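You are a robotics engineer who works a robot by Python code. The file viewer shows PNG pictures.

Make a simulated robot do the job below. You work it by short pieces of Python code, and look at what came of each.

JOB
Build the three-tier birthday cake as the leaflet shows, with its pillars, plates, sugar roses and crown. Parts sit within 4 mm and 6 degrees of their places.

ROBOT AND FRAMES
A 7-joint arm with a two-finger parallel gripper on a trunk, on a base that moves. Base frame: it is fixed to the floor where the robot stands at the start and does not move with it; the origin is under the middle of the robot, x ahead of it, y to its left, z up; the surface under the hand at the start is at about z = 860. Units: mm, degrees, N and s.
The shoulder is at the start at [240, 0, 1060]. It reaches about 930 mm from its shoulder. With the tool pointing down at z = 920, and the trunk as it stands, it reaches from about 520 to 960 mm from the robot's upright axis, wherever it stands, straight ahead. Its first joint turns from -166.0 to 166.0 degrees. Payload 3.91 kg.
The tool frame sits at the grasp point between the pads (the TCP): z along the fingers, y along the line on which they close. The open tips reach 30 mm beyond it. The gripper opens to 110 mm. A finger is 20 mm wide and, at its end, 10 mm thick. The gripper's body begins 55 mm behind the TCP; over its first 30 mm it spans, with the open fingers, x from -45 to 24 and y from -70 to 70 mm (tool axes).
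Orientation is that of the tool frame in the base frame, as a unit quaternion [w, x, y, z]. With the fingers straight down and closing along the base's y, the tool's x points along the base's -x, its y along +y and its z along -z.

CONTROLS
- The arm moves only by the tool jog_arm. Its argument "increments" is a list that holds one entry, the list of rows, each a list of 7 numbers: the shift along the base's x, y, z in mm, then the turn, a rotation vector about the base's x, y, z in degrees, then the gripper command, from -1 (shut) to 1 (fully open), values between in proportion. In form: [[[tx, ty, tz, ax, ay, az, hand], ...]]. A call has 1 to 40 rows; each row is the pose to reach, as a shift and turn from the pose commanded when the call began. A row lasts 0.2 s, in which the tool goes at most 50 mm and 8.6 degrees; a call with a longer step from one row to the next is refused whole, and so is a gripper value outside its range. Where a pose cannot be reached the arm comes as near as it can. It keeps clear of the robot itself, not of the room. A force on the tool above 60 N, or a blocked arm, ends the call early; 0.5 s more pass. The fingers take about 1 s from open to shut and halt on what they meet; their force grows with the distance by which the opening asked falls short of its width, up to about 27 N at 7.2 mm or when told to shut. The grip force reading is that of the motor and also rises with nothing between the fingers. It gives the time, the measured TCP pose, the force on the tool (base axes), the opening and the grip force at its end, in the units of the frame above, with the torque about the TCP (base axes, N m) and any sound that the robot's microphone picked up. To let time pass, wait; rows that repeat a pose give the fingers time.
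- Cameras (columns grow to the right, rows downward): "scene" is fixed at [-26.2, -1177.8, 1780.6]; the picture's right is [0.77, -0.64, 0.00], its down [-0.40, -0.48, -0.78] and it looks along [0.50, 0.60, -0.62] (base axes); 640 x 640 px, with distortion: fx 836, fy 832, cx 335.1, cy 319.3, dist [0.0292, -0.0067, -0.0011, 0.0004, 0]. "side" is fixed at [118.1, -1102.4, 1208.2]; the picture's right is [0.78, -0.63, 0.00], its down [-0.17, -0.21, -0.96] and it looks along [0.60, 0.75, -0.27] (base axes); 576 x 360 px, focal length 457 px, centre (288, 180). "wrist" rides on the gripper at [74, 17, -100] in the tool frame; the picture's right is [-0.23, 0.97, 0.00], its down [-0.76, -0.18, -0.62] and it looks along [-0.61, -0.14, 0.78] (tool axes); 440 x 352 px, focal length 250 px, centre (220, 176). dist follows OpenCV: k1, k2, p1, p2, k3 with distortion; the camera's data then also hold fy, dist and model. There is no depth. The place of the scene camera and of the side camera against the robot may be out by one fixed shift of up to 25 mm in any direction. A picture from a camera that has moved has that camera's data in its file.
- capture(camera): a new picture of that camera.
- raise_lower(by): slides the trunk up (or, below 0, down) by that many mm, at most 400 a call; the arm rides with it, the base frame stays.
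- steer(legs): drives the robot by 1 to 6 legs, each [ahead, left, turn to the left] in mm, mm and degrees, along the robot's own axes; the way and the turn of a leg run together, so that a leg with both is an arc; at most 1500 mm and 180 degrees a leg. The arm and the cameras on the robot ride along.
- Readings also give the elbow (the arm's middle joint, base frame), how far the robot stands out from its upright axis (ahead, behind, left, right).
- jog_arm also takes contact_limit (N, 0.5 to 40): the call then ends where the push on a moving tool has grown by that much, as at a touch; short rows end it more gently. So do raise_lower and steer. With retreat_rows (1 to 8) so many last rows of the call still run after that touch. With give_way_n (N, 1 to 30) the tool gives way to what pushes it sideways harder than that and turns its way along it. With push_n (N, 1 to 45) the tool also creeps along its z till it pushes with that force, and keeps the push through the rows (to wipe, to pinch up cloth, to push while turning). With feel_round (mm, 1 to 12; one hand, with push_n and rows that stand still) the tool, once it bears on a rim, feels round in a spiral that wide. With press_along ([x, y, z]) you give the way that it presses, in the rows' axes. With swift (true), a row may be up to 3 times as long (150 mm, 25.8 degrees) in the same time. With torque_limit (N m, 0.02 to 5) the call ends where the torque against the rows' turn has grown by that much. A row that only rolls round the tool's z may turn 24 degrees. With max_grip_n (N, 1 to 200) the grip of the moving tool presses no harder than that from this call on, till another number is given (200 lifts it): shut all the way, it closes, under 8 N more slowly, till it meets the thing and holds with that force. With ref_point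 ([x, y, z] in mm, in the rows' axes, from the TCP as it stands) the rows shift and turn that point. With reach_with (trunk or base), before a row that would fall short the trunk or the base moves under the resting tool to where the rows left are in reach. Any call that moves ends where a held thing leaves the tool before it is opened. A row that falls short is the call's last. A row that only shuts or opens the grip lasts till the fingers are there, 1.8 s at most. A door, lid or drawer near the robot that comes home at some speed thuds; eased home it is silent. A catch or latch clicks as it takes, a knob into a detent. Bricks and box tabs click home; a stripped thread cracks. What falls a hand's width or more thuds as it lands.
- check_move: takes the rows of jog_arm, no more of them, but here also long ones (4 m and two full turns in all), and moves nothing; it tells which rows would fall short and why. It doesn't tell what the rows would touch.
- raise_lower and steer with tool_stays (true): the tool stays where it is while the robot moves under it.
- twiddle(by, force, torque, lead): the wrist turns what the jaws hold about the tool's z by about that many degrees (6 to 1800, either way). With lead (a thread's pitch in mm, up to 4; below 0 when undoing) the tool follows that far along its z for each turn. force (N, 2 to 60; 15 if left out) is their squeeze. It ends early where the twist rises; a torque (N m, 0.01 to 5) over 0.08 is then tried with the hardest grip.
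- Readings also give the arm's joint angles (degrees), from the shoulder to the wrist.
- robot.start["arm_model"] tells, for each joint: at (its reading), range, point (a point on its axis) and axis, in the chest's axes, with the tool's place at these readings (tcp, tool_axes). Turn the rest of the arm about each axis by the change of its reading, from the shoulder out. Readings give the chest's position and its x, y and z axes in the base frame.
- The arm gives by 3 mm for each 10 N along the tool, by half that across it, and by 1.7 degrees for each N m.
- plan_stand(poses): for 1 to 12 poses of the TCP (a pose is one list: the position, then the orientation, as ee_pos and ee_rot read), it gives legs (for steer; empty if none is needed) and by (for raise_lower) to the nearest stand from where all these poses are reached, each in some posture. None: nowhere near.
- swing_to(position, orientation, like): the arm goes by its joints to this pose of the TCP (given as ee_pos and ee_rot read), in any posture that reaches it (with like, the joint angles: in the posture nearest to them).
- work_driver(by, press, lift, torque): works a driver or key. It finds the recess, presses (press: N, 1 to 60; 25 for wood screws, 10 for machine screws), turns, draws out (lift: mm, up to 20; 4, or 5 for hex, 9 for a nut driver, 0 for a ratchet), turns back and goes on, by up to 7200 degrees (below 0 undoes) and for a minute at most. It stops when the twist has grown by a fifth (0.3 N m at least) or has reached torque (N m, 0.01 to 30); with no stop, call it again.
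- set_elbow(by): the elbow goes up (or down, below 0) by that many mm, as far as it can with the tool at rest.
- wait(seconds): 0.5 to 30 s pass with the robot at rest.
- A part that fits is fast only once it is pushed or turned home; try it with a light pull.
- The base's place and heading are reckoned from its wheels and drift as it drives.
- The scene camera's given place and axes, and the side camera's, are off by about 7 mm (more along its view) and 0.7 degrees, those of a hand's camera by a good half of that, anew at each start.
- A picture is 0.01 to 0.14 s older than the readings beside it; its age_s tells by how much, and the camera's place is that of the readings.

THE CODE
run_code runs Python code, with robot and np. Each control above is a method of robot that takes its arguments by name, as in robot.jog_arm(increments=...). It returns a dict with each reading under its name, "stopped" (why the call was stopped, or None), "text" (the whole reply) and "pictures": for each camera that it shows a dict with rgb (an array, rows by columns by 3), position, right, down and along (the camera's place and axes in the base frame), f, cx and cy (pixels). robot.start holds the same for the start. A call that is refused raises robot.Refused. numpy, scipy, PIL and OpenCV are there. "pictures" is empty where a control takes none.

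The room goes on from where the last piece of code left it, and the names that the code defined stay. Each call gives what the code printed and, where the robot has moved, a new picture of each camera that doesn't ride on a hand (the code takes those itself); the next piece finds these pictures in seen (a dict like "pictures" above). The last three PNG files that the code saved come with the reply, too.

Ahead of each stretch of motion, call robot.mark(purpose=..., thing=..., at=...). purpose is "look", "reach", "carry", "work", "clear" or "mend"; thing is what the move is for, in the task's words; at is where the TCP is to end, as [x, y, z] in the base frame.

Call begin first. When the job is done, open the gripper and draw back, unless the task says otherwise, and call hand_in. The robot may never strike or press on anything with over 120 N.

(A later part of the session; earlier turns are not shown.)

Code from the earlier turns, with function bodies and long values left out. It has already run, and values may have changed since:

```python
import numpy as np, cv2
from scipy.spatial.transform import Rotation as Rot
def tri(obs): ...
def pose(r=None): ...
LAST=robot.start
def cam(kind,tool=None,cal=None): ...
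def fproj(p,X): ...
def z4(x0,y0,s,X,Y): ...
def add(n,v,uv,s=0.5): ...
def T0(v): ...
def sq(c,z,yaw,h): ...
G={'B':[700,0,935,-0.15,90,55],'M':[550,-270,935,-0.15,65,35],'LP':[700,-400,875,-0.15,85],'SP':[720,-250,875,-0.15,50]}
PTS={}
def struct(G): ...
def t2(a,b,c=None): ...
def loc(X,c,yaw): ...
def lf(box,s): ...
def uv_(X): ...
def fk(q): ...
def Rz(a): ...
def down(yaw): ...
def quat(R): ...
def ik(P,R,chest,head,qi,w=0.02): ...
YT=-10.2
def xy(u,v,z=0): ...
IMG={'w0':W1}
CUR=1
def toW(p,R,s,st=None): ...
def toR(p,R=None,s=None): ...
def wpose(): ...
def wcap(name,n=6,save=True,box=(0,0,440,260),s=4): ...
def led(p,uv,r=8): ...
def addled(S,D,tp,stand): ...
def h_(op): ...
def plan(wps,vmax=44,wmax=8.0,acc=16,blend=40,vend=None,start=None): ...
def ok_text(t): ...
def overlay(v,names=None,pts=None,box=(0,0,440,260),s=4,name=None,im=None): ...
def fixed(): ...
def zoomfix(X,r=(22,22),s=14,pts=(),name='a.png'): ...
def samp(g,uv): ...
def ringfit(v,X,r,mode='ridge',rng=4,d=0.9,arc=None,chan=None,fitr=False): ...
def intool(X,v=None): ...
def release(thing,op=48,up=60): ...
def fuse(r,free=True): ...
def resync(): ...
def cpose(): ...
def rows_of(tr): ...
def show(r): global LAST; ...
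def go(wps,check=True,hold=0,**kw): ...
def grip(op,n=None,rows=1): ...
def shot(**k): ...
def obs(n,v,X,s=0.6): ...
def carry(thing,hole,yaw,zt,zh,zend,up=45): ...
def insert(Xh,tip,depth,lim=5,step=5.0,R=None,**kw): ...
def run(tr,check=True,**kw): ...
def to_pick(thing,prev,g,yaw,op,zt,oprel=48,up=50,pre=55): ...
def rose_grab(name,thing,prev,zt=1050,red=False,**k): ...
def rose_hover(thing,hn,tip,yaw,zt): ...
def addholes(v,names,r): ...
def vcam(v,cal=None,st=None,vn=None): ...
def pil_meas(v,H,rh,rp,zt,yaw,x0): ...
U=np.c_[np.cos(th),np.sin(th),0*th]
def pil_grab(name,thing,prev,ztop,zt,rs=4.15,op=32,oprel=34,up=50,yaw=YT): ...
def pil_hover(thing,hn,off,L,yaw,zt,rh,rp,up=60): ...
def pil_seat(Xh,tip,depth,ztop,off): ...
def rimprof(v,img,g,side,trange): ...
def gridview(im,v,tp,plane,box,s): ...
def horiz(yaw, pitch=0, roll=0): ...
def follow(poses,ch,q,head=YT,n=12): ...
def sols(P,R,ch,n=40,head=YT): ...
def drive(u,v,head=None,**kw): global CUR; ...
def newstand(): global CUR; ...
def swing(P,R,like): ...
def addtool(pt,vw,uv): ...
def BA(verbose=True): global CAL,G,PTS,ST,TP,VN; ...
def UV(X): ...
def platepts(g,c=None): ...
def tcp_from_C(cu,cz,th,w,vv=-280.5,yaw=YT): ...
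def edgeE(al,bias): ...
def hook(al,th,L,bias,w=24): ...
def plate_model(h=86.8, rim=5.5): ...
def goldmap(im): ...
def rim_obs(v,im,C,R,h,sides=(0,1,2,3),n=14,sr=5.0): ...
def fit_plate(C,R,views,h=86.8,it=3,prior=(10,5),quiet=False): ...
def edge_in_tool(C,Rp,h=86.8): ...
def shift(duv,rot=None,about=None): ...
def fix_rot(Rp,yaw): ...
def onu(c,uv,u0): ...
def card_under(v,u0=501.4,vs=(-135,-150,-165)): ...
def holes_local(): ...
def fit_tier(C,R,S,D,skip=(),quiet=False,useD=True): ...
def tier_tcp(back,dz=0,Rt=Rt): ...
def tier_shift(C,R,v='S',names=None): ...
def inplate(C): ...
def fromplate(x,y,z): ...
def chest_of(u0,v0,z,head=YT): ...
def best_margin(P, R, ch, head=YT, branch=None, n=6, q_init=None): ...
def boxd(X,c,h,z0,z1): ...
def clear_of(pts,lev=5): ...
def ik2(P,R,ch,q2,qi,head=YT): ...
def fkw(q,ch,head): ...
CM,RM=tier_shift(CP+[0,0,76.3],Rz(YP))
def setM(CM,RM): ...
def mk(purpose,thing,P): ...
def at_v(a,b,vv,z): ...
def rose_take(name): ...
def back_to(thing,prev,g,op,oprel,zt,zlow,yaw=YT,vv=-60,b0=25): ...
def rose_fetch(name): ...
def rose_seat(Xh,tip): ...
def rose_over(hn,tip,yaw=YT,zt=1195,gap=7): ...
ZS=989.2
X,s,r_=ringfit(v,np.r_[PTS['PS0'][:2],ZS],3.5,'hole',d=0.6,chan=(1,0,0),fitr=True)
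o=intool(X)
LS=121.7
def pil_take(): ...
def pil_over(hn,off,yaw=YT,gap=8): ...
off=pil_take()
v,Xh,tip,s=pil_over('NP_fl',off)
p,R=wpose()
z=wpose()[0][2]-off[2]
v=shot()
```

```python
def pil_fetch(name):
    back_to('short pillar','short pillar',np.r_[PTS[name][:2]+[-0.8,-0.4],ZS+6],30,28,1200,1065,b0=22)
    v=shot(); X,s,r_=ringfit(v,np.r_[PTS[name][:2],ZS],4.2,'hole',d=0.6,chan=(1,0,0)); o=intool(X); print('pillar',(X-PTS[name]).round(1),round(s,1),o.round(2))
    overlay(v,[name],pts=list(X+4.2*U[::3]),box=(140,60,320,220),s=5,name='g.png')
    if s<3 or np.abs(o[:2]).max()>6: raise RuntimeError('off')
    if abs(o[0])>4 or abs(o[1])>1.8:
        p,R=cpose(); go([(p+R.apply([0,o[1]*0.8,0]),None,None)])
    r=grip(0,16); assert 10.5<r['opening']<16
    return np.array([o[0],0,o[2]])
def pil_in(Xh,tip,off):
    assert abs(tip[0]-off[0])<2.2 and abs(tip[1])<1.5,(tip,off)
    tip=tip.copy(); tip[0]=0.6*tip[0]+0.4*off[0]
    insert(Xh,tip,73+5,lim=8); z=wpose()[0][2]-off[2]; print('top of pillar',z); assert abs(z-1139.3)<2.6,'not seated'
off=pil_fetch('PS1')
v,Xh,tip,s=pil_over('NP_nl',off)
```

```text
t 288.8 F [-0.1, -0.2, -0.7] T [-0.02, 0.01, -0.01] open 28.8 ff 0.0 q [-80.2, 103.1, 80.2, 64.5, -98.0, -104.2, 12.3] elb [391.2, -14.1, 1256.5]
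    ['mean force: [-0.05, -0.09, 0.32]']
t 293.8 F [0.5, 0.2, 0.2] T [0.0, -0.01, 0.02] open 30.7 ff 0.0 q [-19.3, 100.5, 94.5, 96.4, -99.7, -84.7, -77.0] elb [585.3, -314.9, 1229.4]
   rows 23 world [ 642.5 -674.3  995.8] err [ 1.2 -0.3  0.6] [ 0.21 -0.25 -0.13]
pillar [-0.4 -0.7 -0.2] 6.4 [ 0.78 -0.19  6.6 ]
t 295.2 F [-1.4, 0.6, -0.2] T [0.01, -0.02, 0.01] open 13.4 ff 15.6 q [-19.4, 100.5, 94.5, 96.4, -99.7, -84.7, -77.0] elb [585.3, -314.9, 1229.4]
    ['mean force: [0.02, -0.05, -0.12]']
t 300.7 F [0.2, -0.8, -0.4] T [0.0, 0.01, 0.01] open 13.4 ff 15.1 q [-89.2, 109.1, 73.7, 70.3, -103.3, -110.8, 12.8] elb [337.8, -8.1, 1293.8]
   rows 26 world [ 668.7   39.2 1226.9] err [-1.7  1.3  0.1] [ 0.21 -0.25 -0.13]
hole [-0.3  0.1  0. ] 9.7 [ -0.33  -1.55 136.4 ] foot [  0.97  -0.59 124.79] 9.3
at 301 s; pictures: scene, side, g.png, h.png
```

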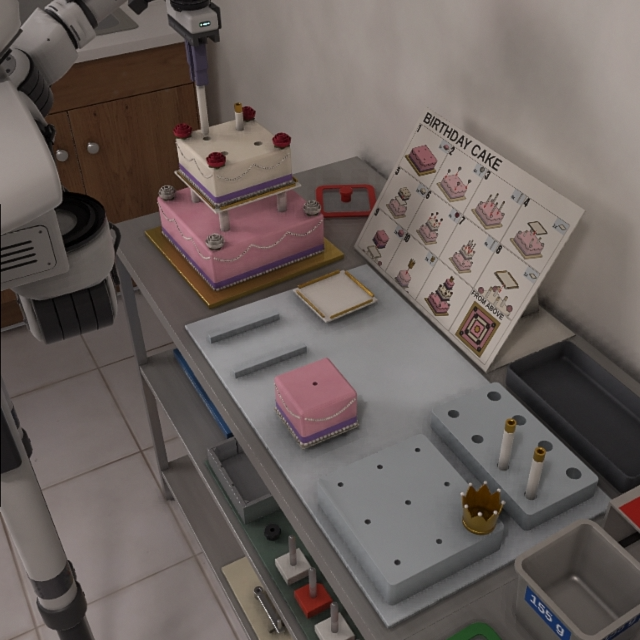

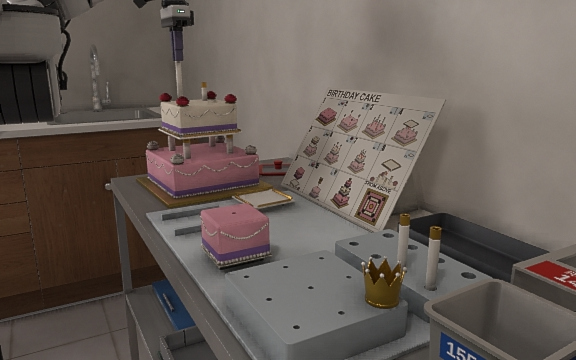

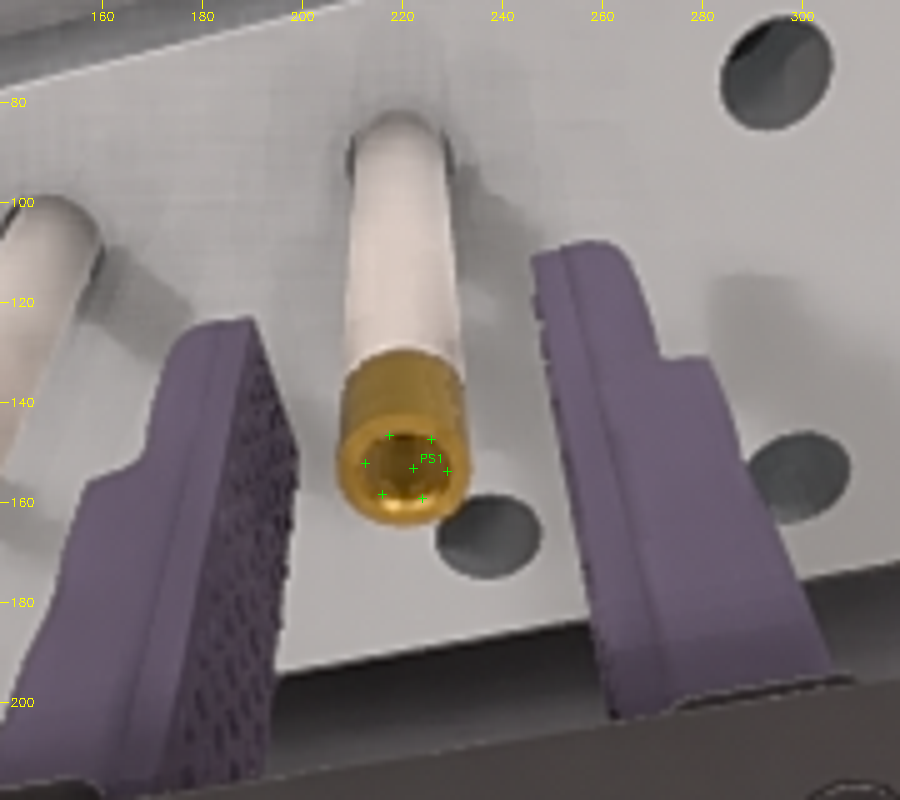

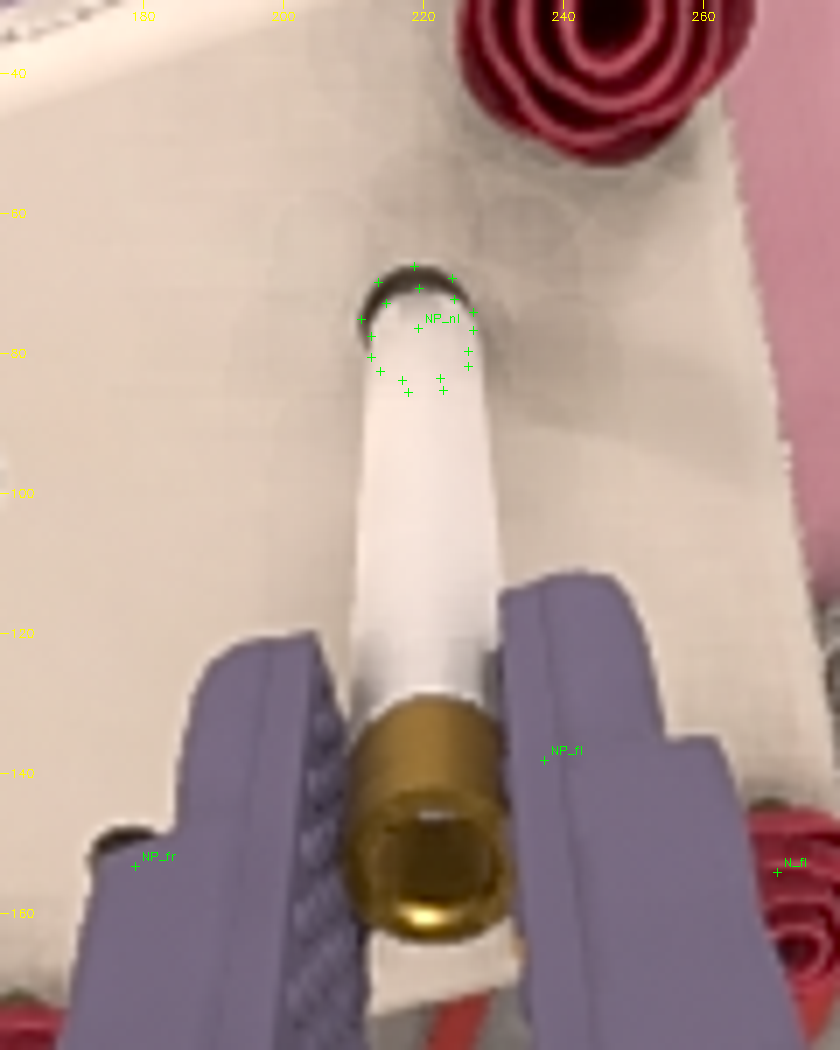

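```python
def pil_in(Xh,tip,off,k=0.6):
    assert abs(tip[0]-off[0])<2.2 and abs(tip[1])<1.5,(tip,off)
    tip=tip.copy(); tip[0]=0.6*tip[0]+0.4*off[0]
    p,R=wpose(); d=(Xh-(p+R.apply(tip)))*[1,1,0]; assert np.linalg.norm(d)<4
    insert(Xh-(1-k)*d,tip,73+5,lim=8); z=wpose()[0][2]-off[2]; print('top of pillar',z); assert abs(z-1139.3)<2.8,'not seated'
pil_in(Xh,tip,off)
off=pil_fetch('PS2')
v,Xh,tip,s=pil_over('NP_fr',off)
```

```text
shift [ 0.64 -0.68 -8.1 ]
t 305.3 F [-0.5, -0.6, 1.7] T [0.01, 0.0, -0.01] open 13.4 ff 15.0 q [-92.2, 102.7, 77.4, 78.9, -100.2, -104.3, 9.7] elb [321.6, 10.7, 1255.2]
    ["stopped in row 19: the force on the tool changed by as much as was asked; the commanded pose now lies on the row's line, as far along as the tool got"]
   rows 19 world [ 670.8   39.3 1145.6] err [0.4 1.6 4.9] [ 0.13 -0.15 -0.08]
top of pillar 1139.003529068237
t 306.7 F [1.0, -0.6, 0.5] T [-0.01, 0.03, 0.01] open 28.7 ff 0.2 q [-92.2, 102.8, 77.3, 78.9, -100.2, -104.4, 9.7] elb [322.1, 11.3, 1255.2]
    ['mean force: [-0.02, 0.09, 0.12]']
t 311.9 F [0.1, 0.5, -0.7] T [0.03, 0.01, -0.01] open 29.4 ff 0.0 q [-10.3, 101.4, 96.2, 88.6, -101.6, -84.0, -78.2] elb [586.2, -370.5, 1231.1]
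   rows 24 world [ 631.  -731.2  997.4] err [-0.6 -0.8  2.2] [-0.1   0.12 -0.02]
pillar [-1.5 -0.1 -0.2] 6.4 [0.31 1.03 8.2 ]
t 313.8 F [-0.6, 0.5, -0.1] T [-0.02, 0.0, 0.01] open 13.4 ff 16.6 q [-10.3, 101.3, 96.2, 88.7, -101.6, -84.0, -78.2] elb [586.2, -370.5, 1231.1]
    ['mean force: [-0.06, -0.11, 0.09]']
t 319.0 F [0.2, 0.4, -0.3] T [-0.01, 0.01, 0.0] open 13.3 ff 15.7 q [-78.2, 108.2, 72.7, 68.2, -101.8, -112.3, 3.8] elb [398.0, -30.5, 1288.3]
   rows 25 world [ 728.5  -38.1 1228. ] err [-1.  -0.5 -0.4] [-0.1   0.12 -0.02]
hole [-0.8 -1.3  0. ] 10.2 [ -0.26  -0.38 137.5 ] foot [  0.29   0.6  126.4 ] 9.3
at 319 s; pictures: scene, side, g.png, h.png
```

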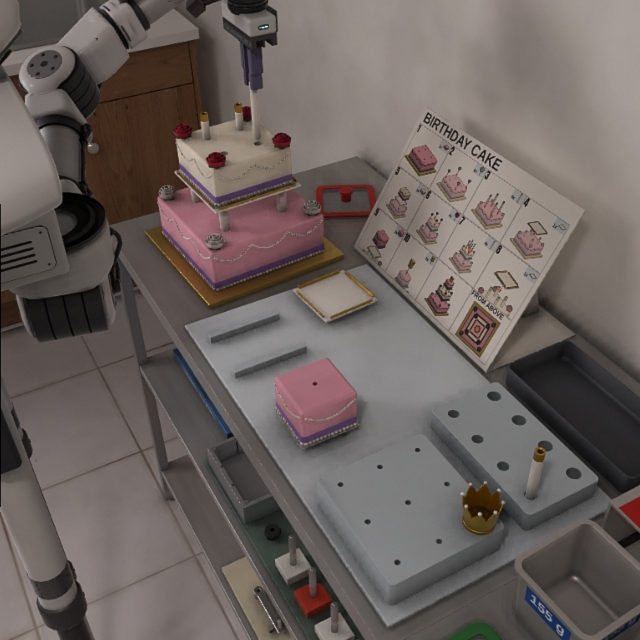

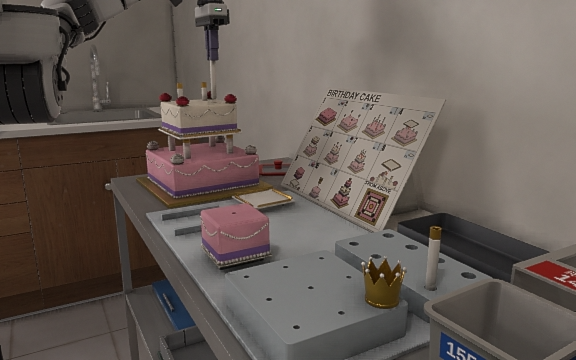

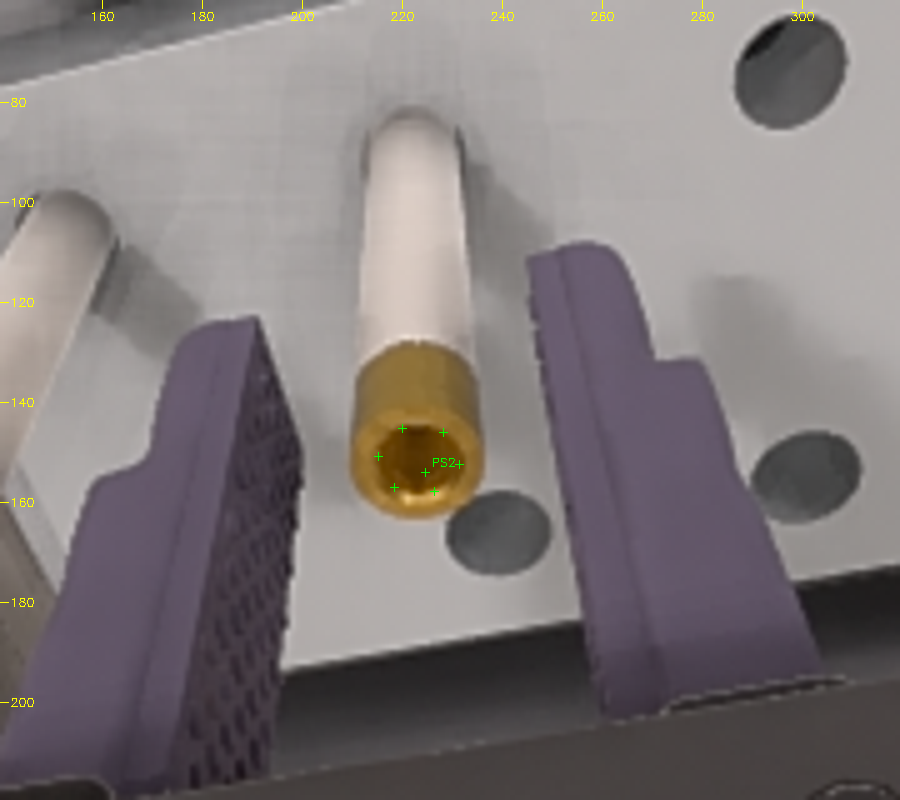

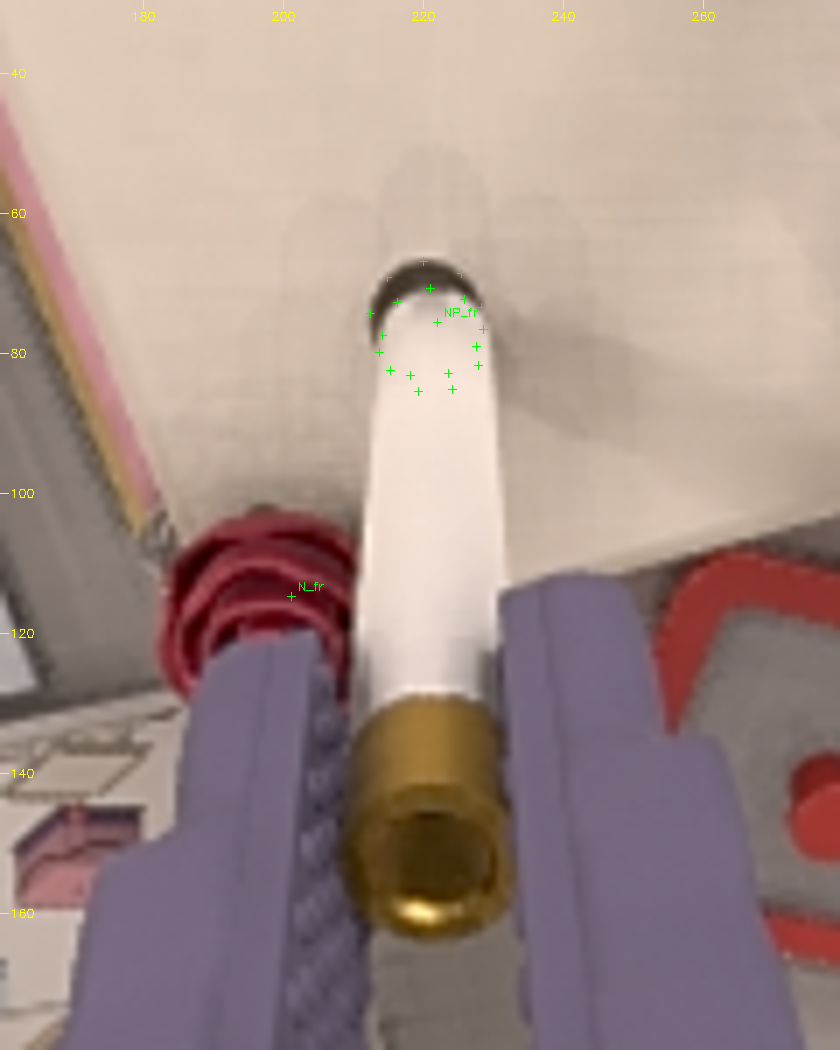

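```python
pil_in(Xh,tip,off)
off=pil_fetch('PS3')
v,Xh,tip,s=pil_over('NP_nr',off)
```

```text
shift [ 0.21 -0.64 -7.6 ]
t 323.8 F [-0.2, -0.3, 3.4] T [-0.07, 0.06, -0.01] open 13.3 ff 15.7 q [-82.0, 103.7, 78.8, 77.3, -101.5, -103.7, 1.0] elb [383.9, -13.0, 1256.4]
    ["stopped in row 19: the force on the tool changed by as much as was asked; the commanded pose now lies on the row's line, as far along as the tool got"]
   rows 19 world [ 729.9  -38.8 1145.9] err [ 0.6 -0.4  3.3] [-0.06  0.08 -0.01]
top of pillar 1137.701641512275
t 324.5 F [0.3, 0.4, 0.8] T [-0.02, 0.02, 0.0] open 28.4 ff 0.0 q [-82.1, 103.7, 78.7, 77.3, -101.5, -103.7, 0.9] elb [383.9, -13.0, 1256.4]
    ['mean force: [-0.38, 0.02, 1.0]']
t 329.5 F [0.2, -0.1, 0.1] T [0.01, -0.02, -0.01] open 29.2 ff 0.0 q [-1.0, 99.8, 97.3, 79.3, -100.9, -85.0, -78.3] elb [575.8, -426.7, 1225.3]
   rows 23 world [ 622.3 -787.6  993.2] err [ 0.4 -0.2 -2. ] [ 0.22 -0.13  0.09]
pillar [-2.9 -0.6 -0.2] 6.3 [ 2.45 -0.52  3.99]
t 330.7 F [0.3, 0.2, 0.6] T [0.05, -0.03, 0.02] open 13.2 ff 16.5 q [-1.0, 99.8, 97.2, 79.3, -100.9, -85.0, -78.3] elb [575.8, -426.7, 1225.3]
    ['mean force: [-0.05, 0.02, 0.2]']
t 336.5 F [-0.4, -0.7, 0.1] T [-0.01, -0.03, -0.01] open 13.2 ff 17.0 q [-90.5, 109.1, 71.0, 82.2, -107.5, -110.4, 0.9] elb [329.6, -5.8, 1293.9]
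   rows 27 world [ 663.7  -29.  1225. ] err [-0.4  1.   0.8] [0.   0.   0.09]
hole [ 0.1 -0.2  0. ] 10.4 [  1.81  -1.1  134.5 ] foot [  1.9   -0.47 122.19] 9.3
at 337 s; pictures: scene, side, g.png, h.png
```

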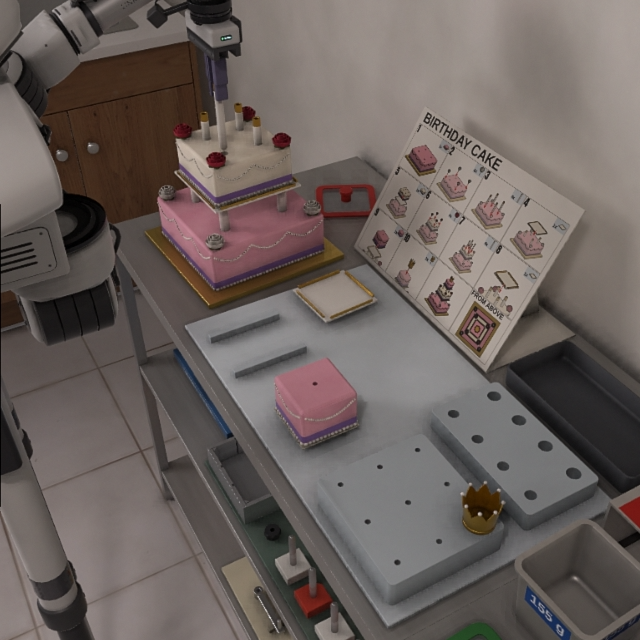

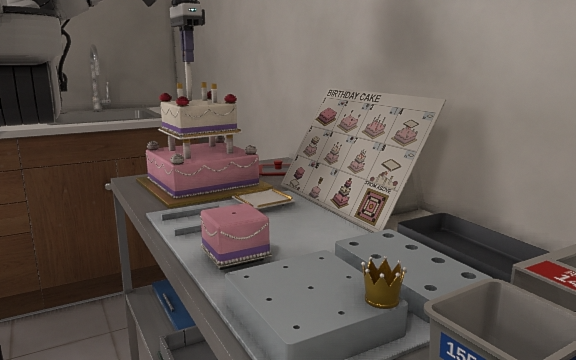

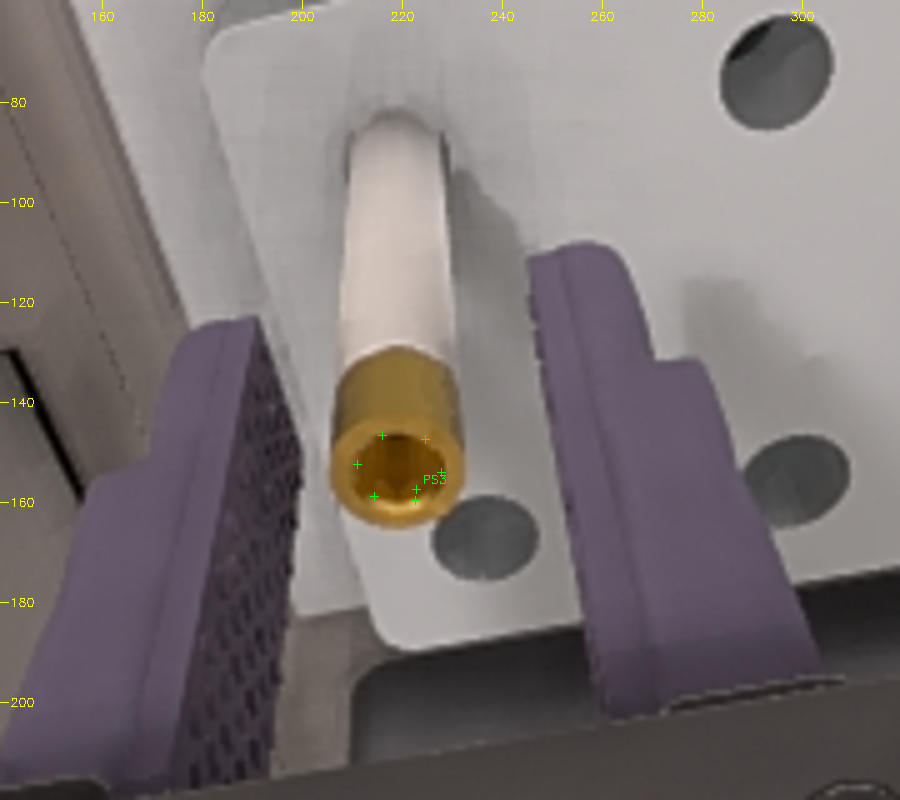

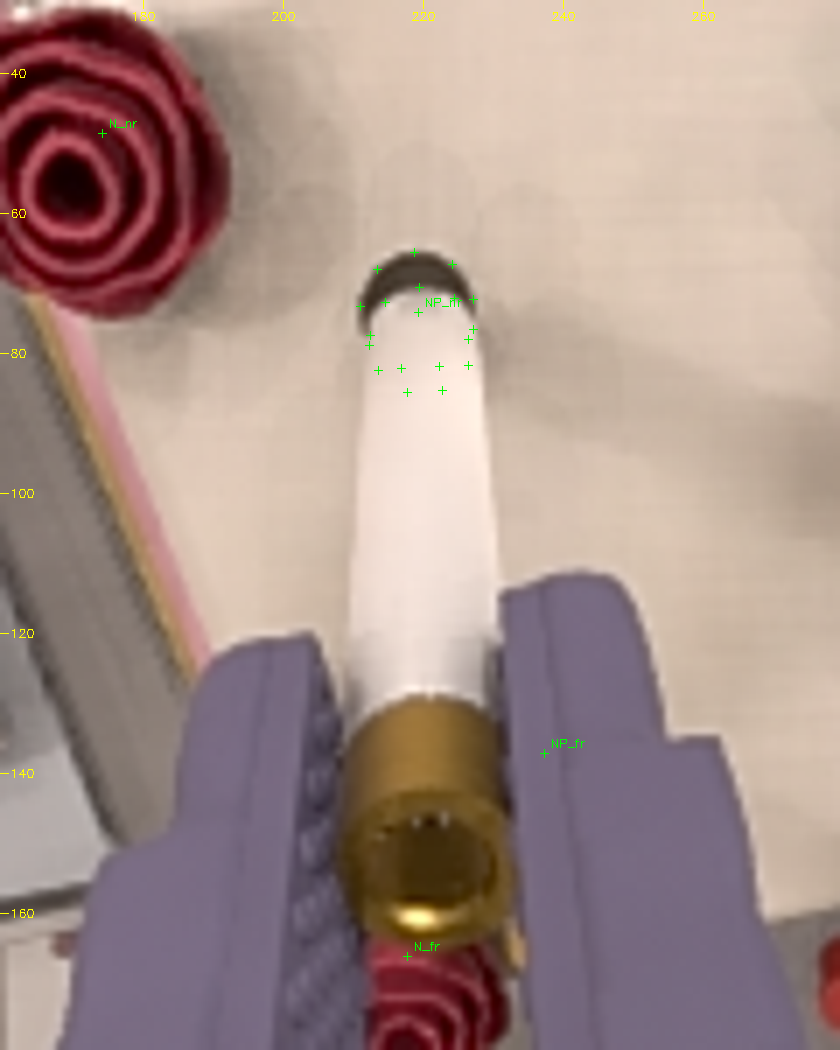

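```python
pil_in(Xh,tip,off)
mk('clear','short pillar',cpose()[0]); grip(30)
v=shot(); vP1=v; S,D=fixed()
for k in ('nl','nr','fr','fl'): PTS['Z_'+k]=np.r_[PTS['NP_'+k][:2],1138.8]
overlay(v,[n for n in PTS if n[0]=='Z' or n[:2]=='SP'],box=(0,0,440,260),s=4,name='h.png')
zoomfix(CM+[0,0,40],(45,30),8,[PTS['Z_'+k] for k in ('nl','nr','fr','fl')],'a.png')
```

```text
shift [ 0.12 -0.41 -8.81]
t 341.1 F [-0.1, -0.3, -0.3] T [0.01, 0.05, 0.01] open 13.2 ff 16.9 q [-93.6, 104.9, 77.9, 90.6, -105.3, -101.5, -1.1] elb [314.6, 11.2, 1268.0]
    ["stopped in row 19: the force on the tool changed by as much as was asked; the commanded pose now lies on the row's line, as far along as the tool got"]
   rows 19 world [ 664.5  -28.9 1143.8] err [0.5 1.1 6.1] [0.   0.   0.06]
top of pillar 1139.8061153117806
t 342.3 F [0.8, -0.5, 0.0] T [-0.01, -0.01, 0.0] open 30.6 ff 0.1 q [-93.6, 104.8, 77.9, 90.6, -105.2, -101.5, -1.1] elb [314.6, 11.2, 1268.0]
    ['mean force: [-0.08, -0.15, 0.06]']
at 342 s; pictures: scene, side, h.png, a.png
```

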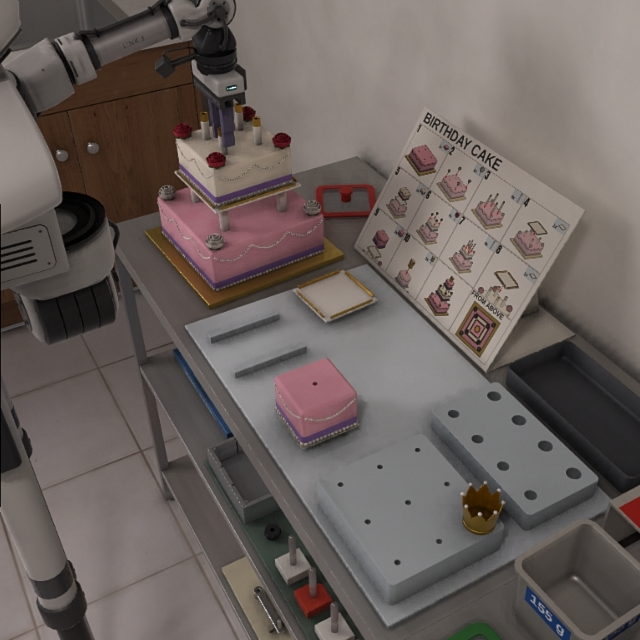

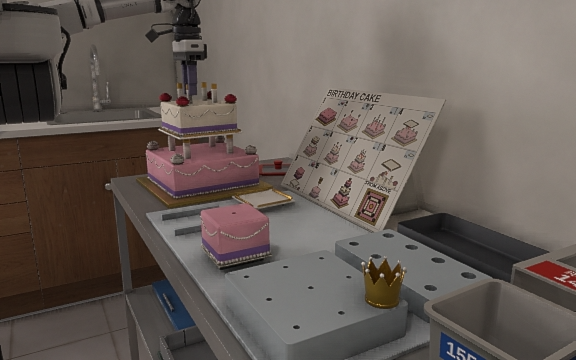

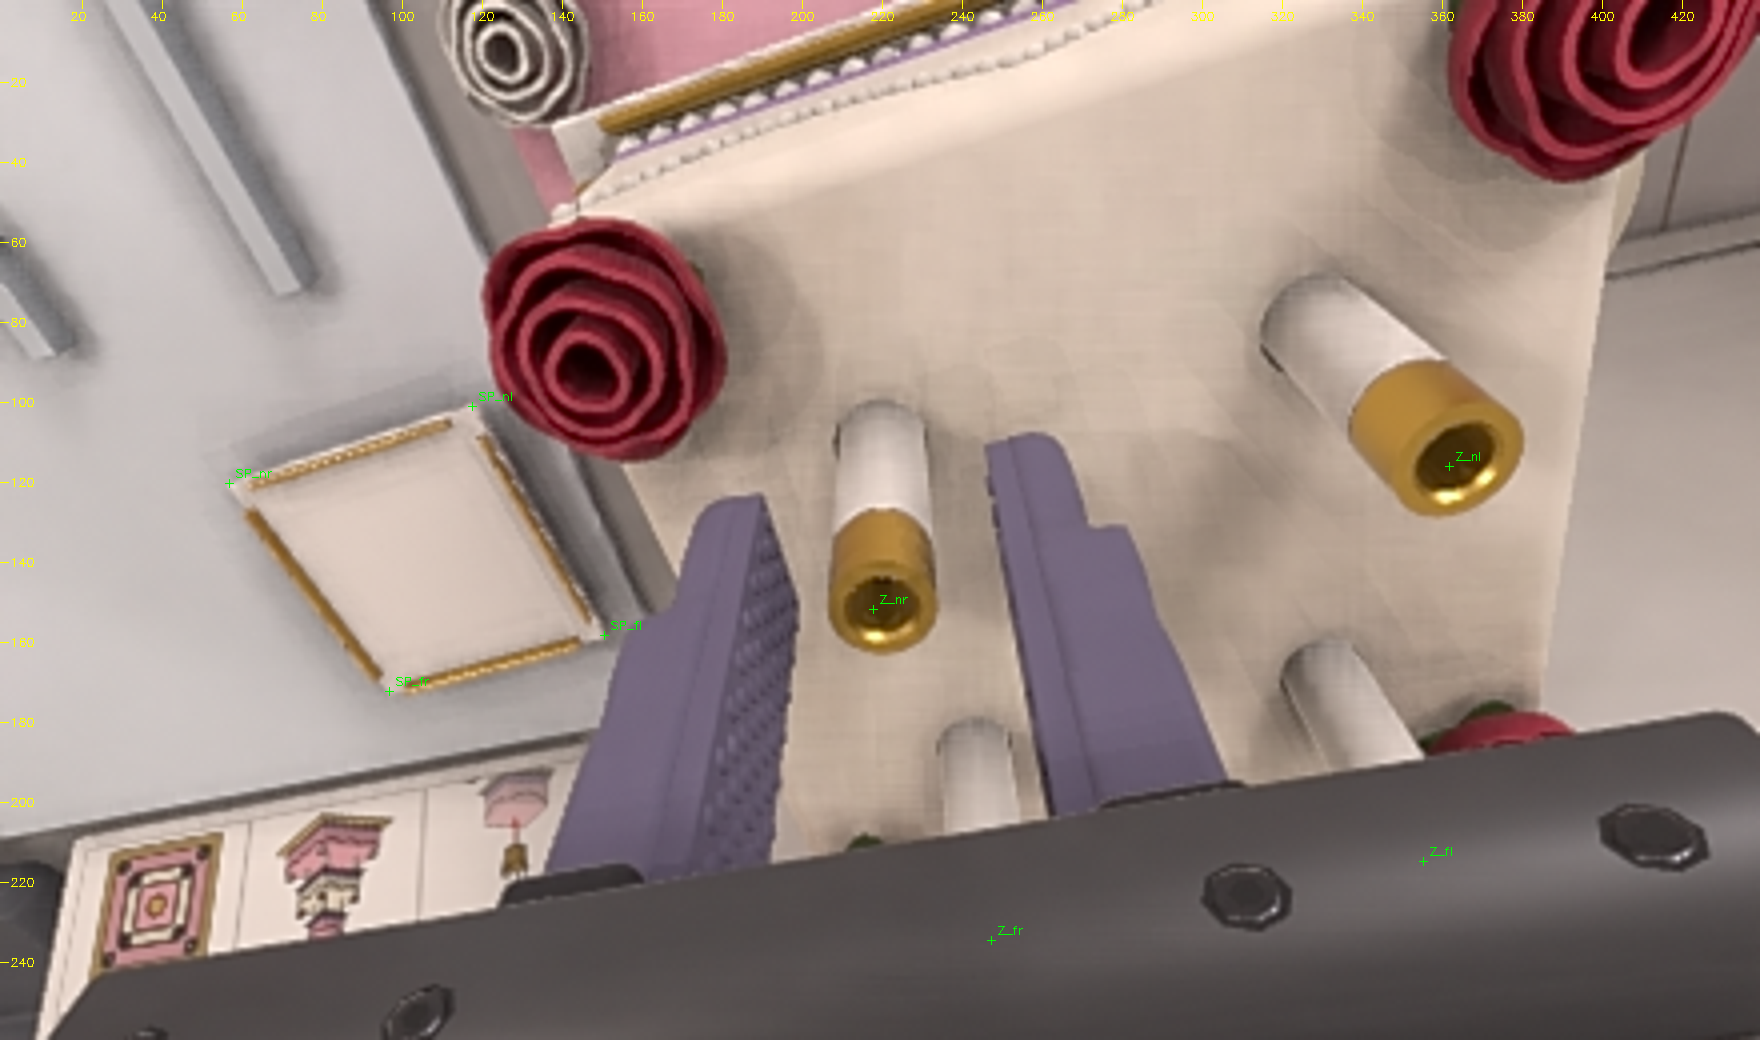

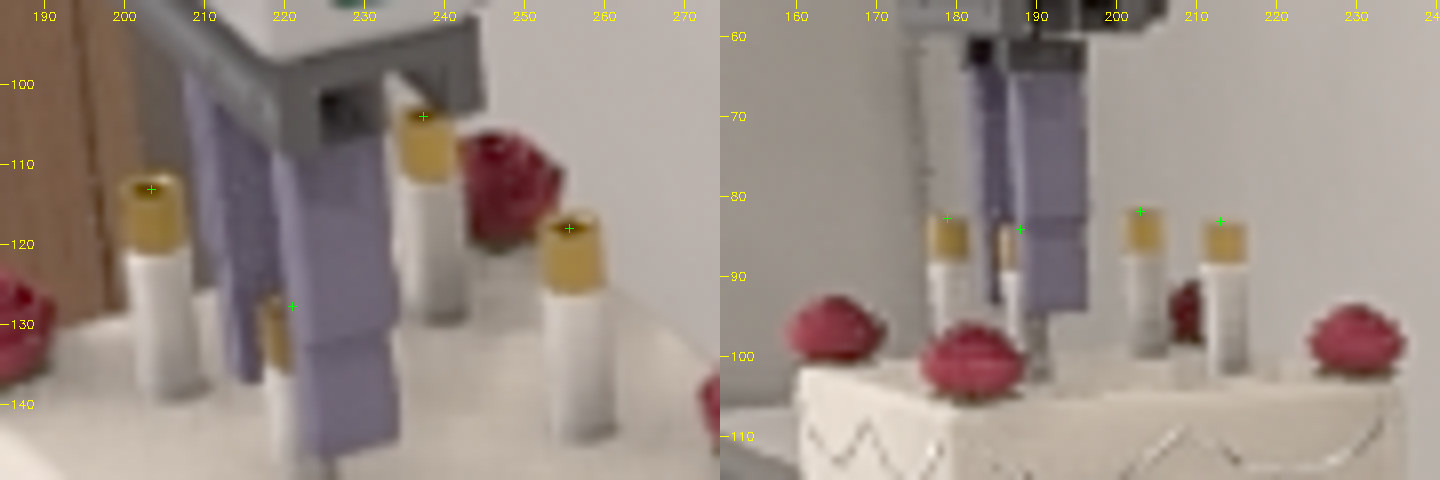

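```python
p,R=cpose(); P1=np.r_[p[:2],1205]
mk('clear','short pillar',P1)
go([(P1,None,50)],vend=8)
v=shot(); vP2=v; S,D=fixed()
K=('nl','nr','fr','fl')
for vv in (vP1,vP2):
    print(vv)
    for k in K:
        Y,s,_=ringfit(vv,PTS['Z_'+k],4.2,'hole',d=0.6,chan=(1,0,0)); 
        Yr,sr,_=ringfit(vv,PTS['N_'+k]+[0,0,23.2],4.8,chan=(1,0,0),rng=3)
        print('  ',k,(Y-PTS['Z_'+k]).round(2),round(s,1),'rose',(Yr-PTS['N_'+k]).round(2),round(sr,1))
overlay(v,[n for n in PTS if n[0]=='Z' or n[:2]=='SP'],box=(0,0,440,260),s=4,name='h.png')
```

```text
t 343.5 F [-0.3, 0.2, 0.1] T [-0.02, 0.02, -0.01] open 50.6 ff 0.0 q [-92.2, 109.5, 74.3, 84.9, -108.9, -106.4, 0.7] elb [322.1, 0.6, 1295.7]
   rows 4 world [ 663.4  -28.4 1205.3] err [-0.9  1.2  0.3] [-0.01 -0.11  0.04]
w83
   nl [-0.82  0.71  0.  ] 9.3 rose [-0.69  0.3  23.2 ] 4.7
   nr [-0.11  1.18  0.  ] 7.5 rose [ 0.83  0.38 23.2 ] 6.6
   fr [-4.87  0.62  0.  ] 0.4 rose [ 2.54 -1.39 23.2 ] 0.1
   fl [-5.    3.34  0.  ] 0.3 rose [ 1.35 -0.19 23.2 ] -0.2
w84
   nl [0.09 1.12 0.  ] 7.9 rose [ 0.06  0.81 23.2 ] 3.6
   nr [0.75 0.9  0.  ] 7.8 rose [ 1.24 -0.19 23.2 ] 6.3
   fr [0.95 0.38 0.  ] 7.8 rose [ 1.34  0.08 23.2 ] 3.5
   fl [1.22 1.54 0.  ] 3.7 rose [ 0.47  0.13 23.2 ] 3.3
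at 343 s; pictures: scene, side, h.png
```

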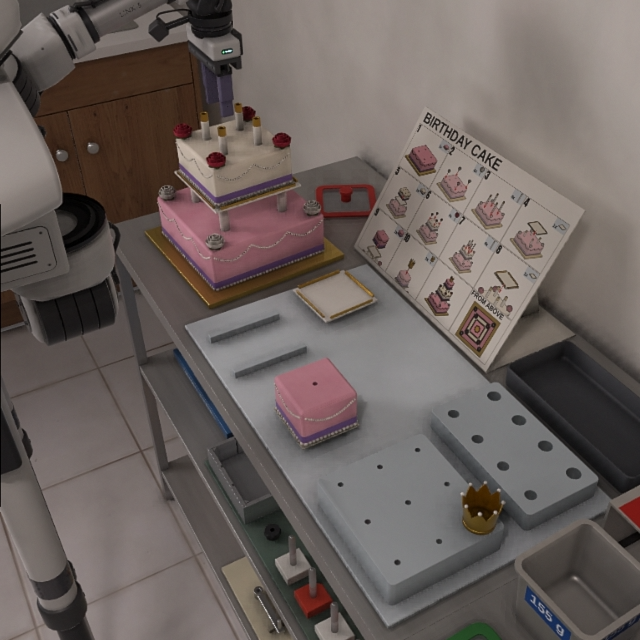

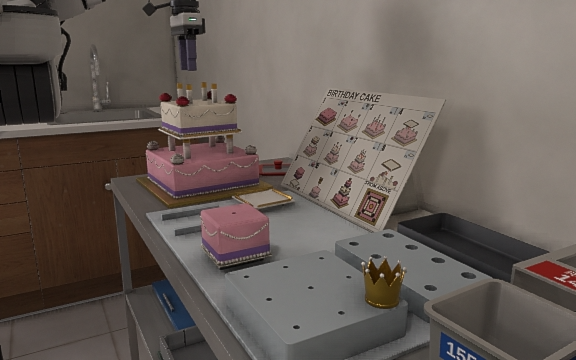

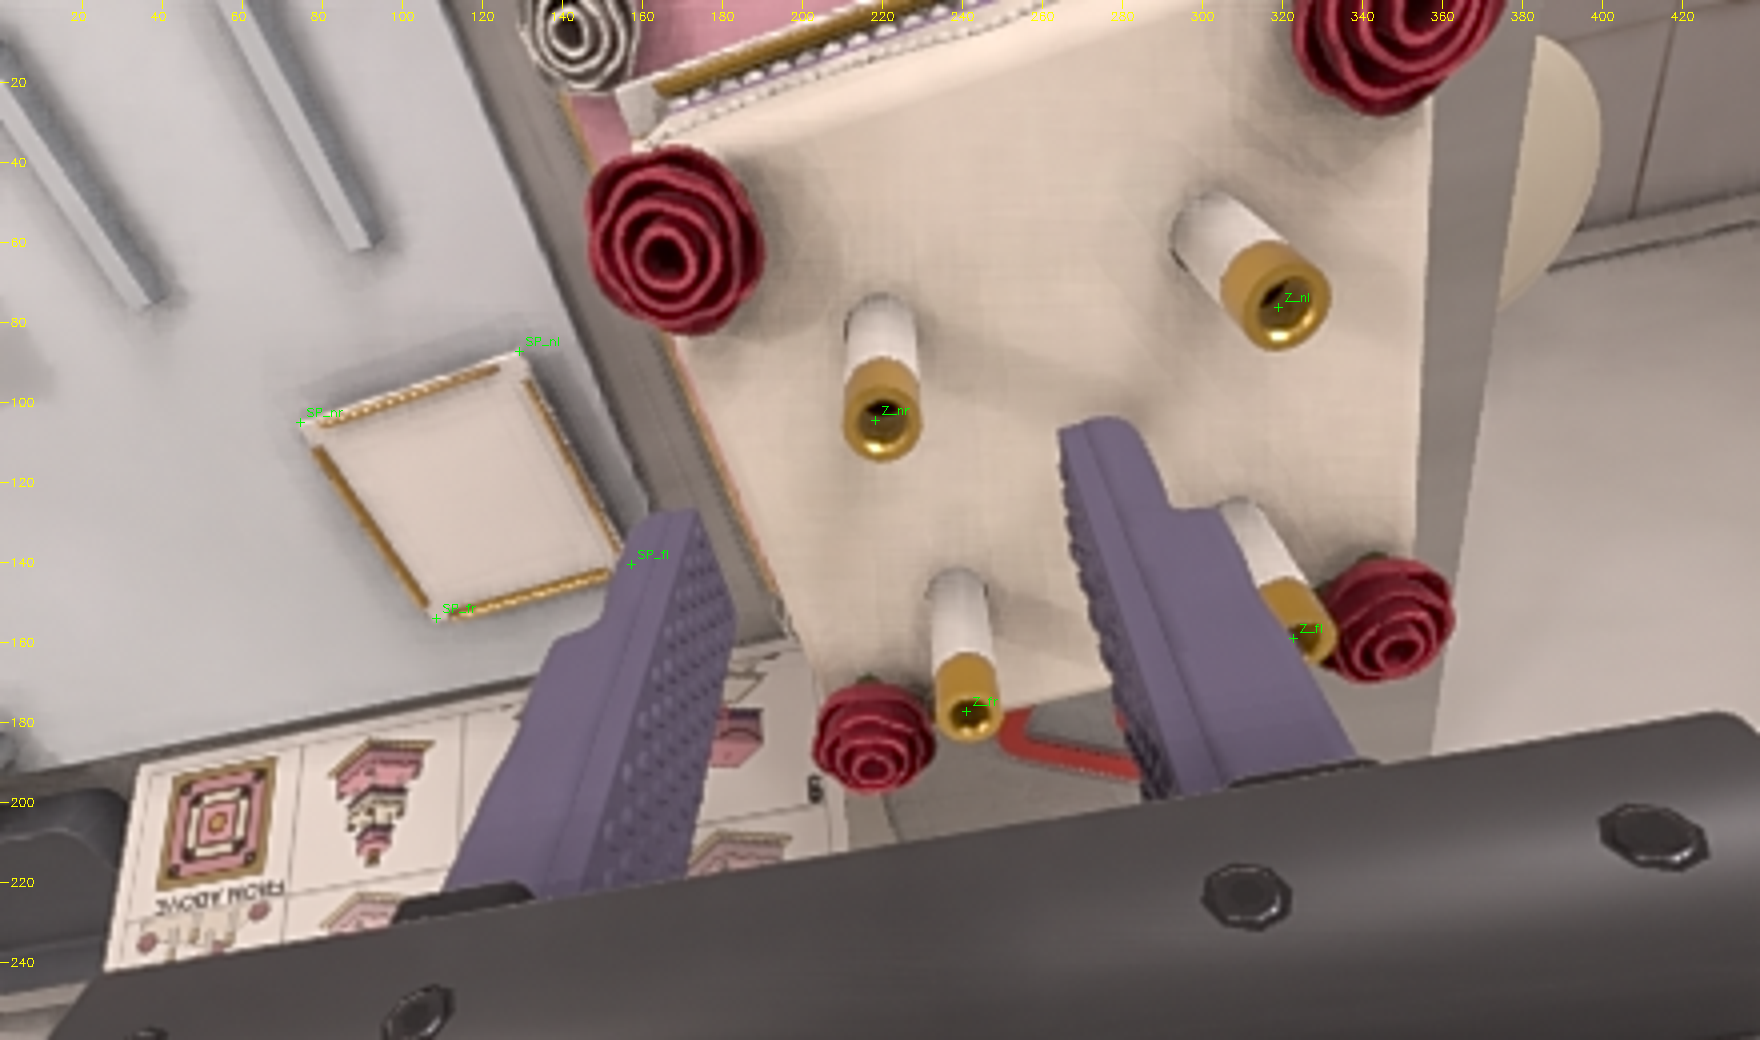

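```python
RT={k:ringfit(vP2,PTS['N_'+k]+[0,0,23.2],4.8,chan=(1,0,0),rng=3)[0] for k in K}
RT['nl']=ringfit(vP1,PTS['N_nl']+[0,0,23.2],4.8,chan=(1,0,0),rng=3)[0]+[0.85,0.05,0]
CZ=np.r_[CM[:2]+[0.75,0.95],1138.8]
CS,RS=fit_plate(np.r_[G['SP'][:3]],Rz(np.degrees(G['SP'][3])),[('S',S),('D',D),(vP2,IMG[vP2]),(vP1,IMG[vP1])],54.4)
YS=np.degrees(G['SP'][3])
g=np.r_[G['SP'][:2],925]
p,R=cpose()
wps=[(at_v(p,g,-95,1185),None,None,110),([g[0],g[1],1000],down(YS),110,40),(g,None,None)]
tr=plan(wps,start=cpose(),vend=7); P,Q,h=tr[-1]
ch=toW(np.array(LAST['chest position']),Rot.identity(),CUR)[0]; q=np.array(LAST['joint angles'],float)
for P,Q,h in tr:
    q,e,pts=ik(P,Q,ch,-11,q,w=0.05); print(UV(P).round(0),q.round(0),round(e,1),int(clear_of(pts,4)))
```

```text
n {'S': 56, 'D': 32, 'w84': 56, 'w83': 56} rms 0.65 C [ 722.  -260.2  881. ] uv [ 756.7 -128.2  881. ] ypr [-6.35 -0.42  0.16]
[ 663.   79. 1204.] [ -91.  110.   74.   86. -109. -106.   -1.] 0.0 240
[ 673.   56. 1202.] [ -90.  110.   74.   88. -110. -105.   -4.] 0.0 236
[ 690.   20. 1198.] [ -87.  110.   74.   91. -111. -104.  -10.] 0.0 232
[ 706.  -17. 1193.] [ -84.  111.   75.   93. -112. -103.  -15.] 0.0 231
[ 721.  -49. 1184.] [ -81.  111.   76.   95. -113. -101.  -20.] 0.0 227
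[ 733.  -75. 1167.] [ -78.  110.   77.   97. -112.  -99.  -24.] 0.0 219
[ 741.  -95. 1142.] [ -76.  109.   80.   99. -111.  -97.  -27.] 0.0 205
[ 747. -108. 1109.] [ -75.  107.   82.  101. -108.  -94.  -30.] 0.0 187
[ 751. -116. 1069.] [ -74.  105.   86.  103. -105.  -91.  -33.] 0.0 166
[ 754. -123. 1029.] [ -73.  102.   90.  104. -102.  -88.  -35.] 0.0 146
[ 756. -127.  989.] [-72.  99.  93. 105. -98. -85. -37.] 0.0 122
[ 756. -128.  953.] [-72.  97.  97. 105. -95. -82. -38.] 0.0 103
[ 756. -128.  931.] [-71.  95.  99. 105. -93. -80. -38.] 0.0 93
[ 756. -128.  925.] [-71.  95.  99. 105. -92. -80. -38.] 0.0 90
at 343 s; pictures: none, as the robot has not moved
```

```python
mk('reach','small plate',np.r_[g[:2],912.4])
tr=plan(wps[:2]+[(g+[0,0,10],None,None)],start=cpose(),vend=10); P,Q,h=tr[-1]; tr+=[(P-[0,0,z],Q,h) for z in (6.5,10)]
run(tr)
v=shot(); S,D=fixed()
C1,R1=fit_plate(CS,RS,[(v,IMG[v])],54.4,prior=(10,0.3))
p,R=wpose(); print('in tool',intool(C1),(R.inv()*R1*Rot.from_quat([0,1,0,0])).as_euler('ZYX',degrees=True))
cs=[C1+R1.apply([a*54.4,b*54.4,0]) for a in(-1,1) for b in(-1,1)]
ft=[p+R.apply([a*10,b*55,30]) for a in(-1,1) for b in(-1,1)]
overlay(v,[],pts=cs+ft,box=(60,20,400,240),s=5,name='h.png')
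```

```text
t 346.9 F [-0.1, -0.9, -0.5] T [-0.02, -0.01, 0.02] open 110.1 ff 0.0 q [-71.5, 94.8, 99.2, 105.0, -92.5, -79.8, -37.8] elb [442.0, -33.3, 1190.3]
   rows 15 world [ 721.8 -260.9  923.3] err [ 0.1 -1.  -1.7] [-0.11  0.01 -0.1 ]
n {'w85': 53} rms 0.16 C [ 721.4 -261.5  880.8] uv [ 756.3 -129.6  880.8] ypr [-6.36 -0.29  0.11]
in tool [ 0.28456767 -0.53193339 42.49537842] [-0.07172602 -0.2858416  -0.22883616]
at 347 s; pictures: scene, side, h.png
```

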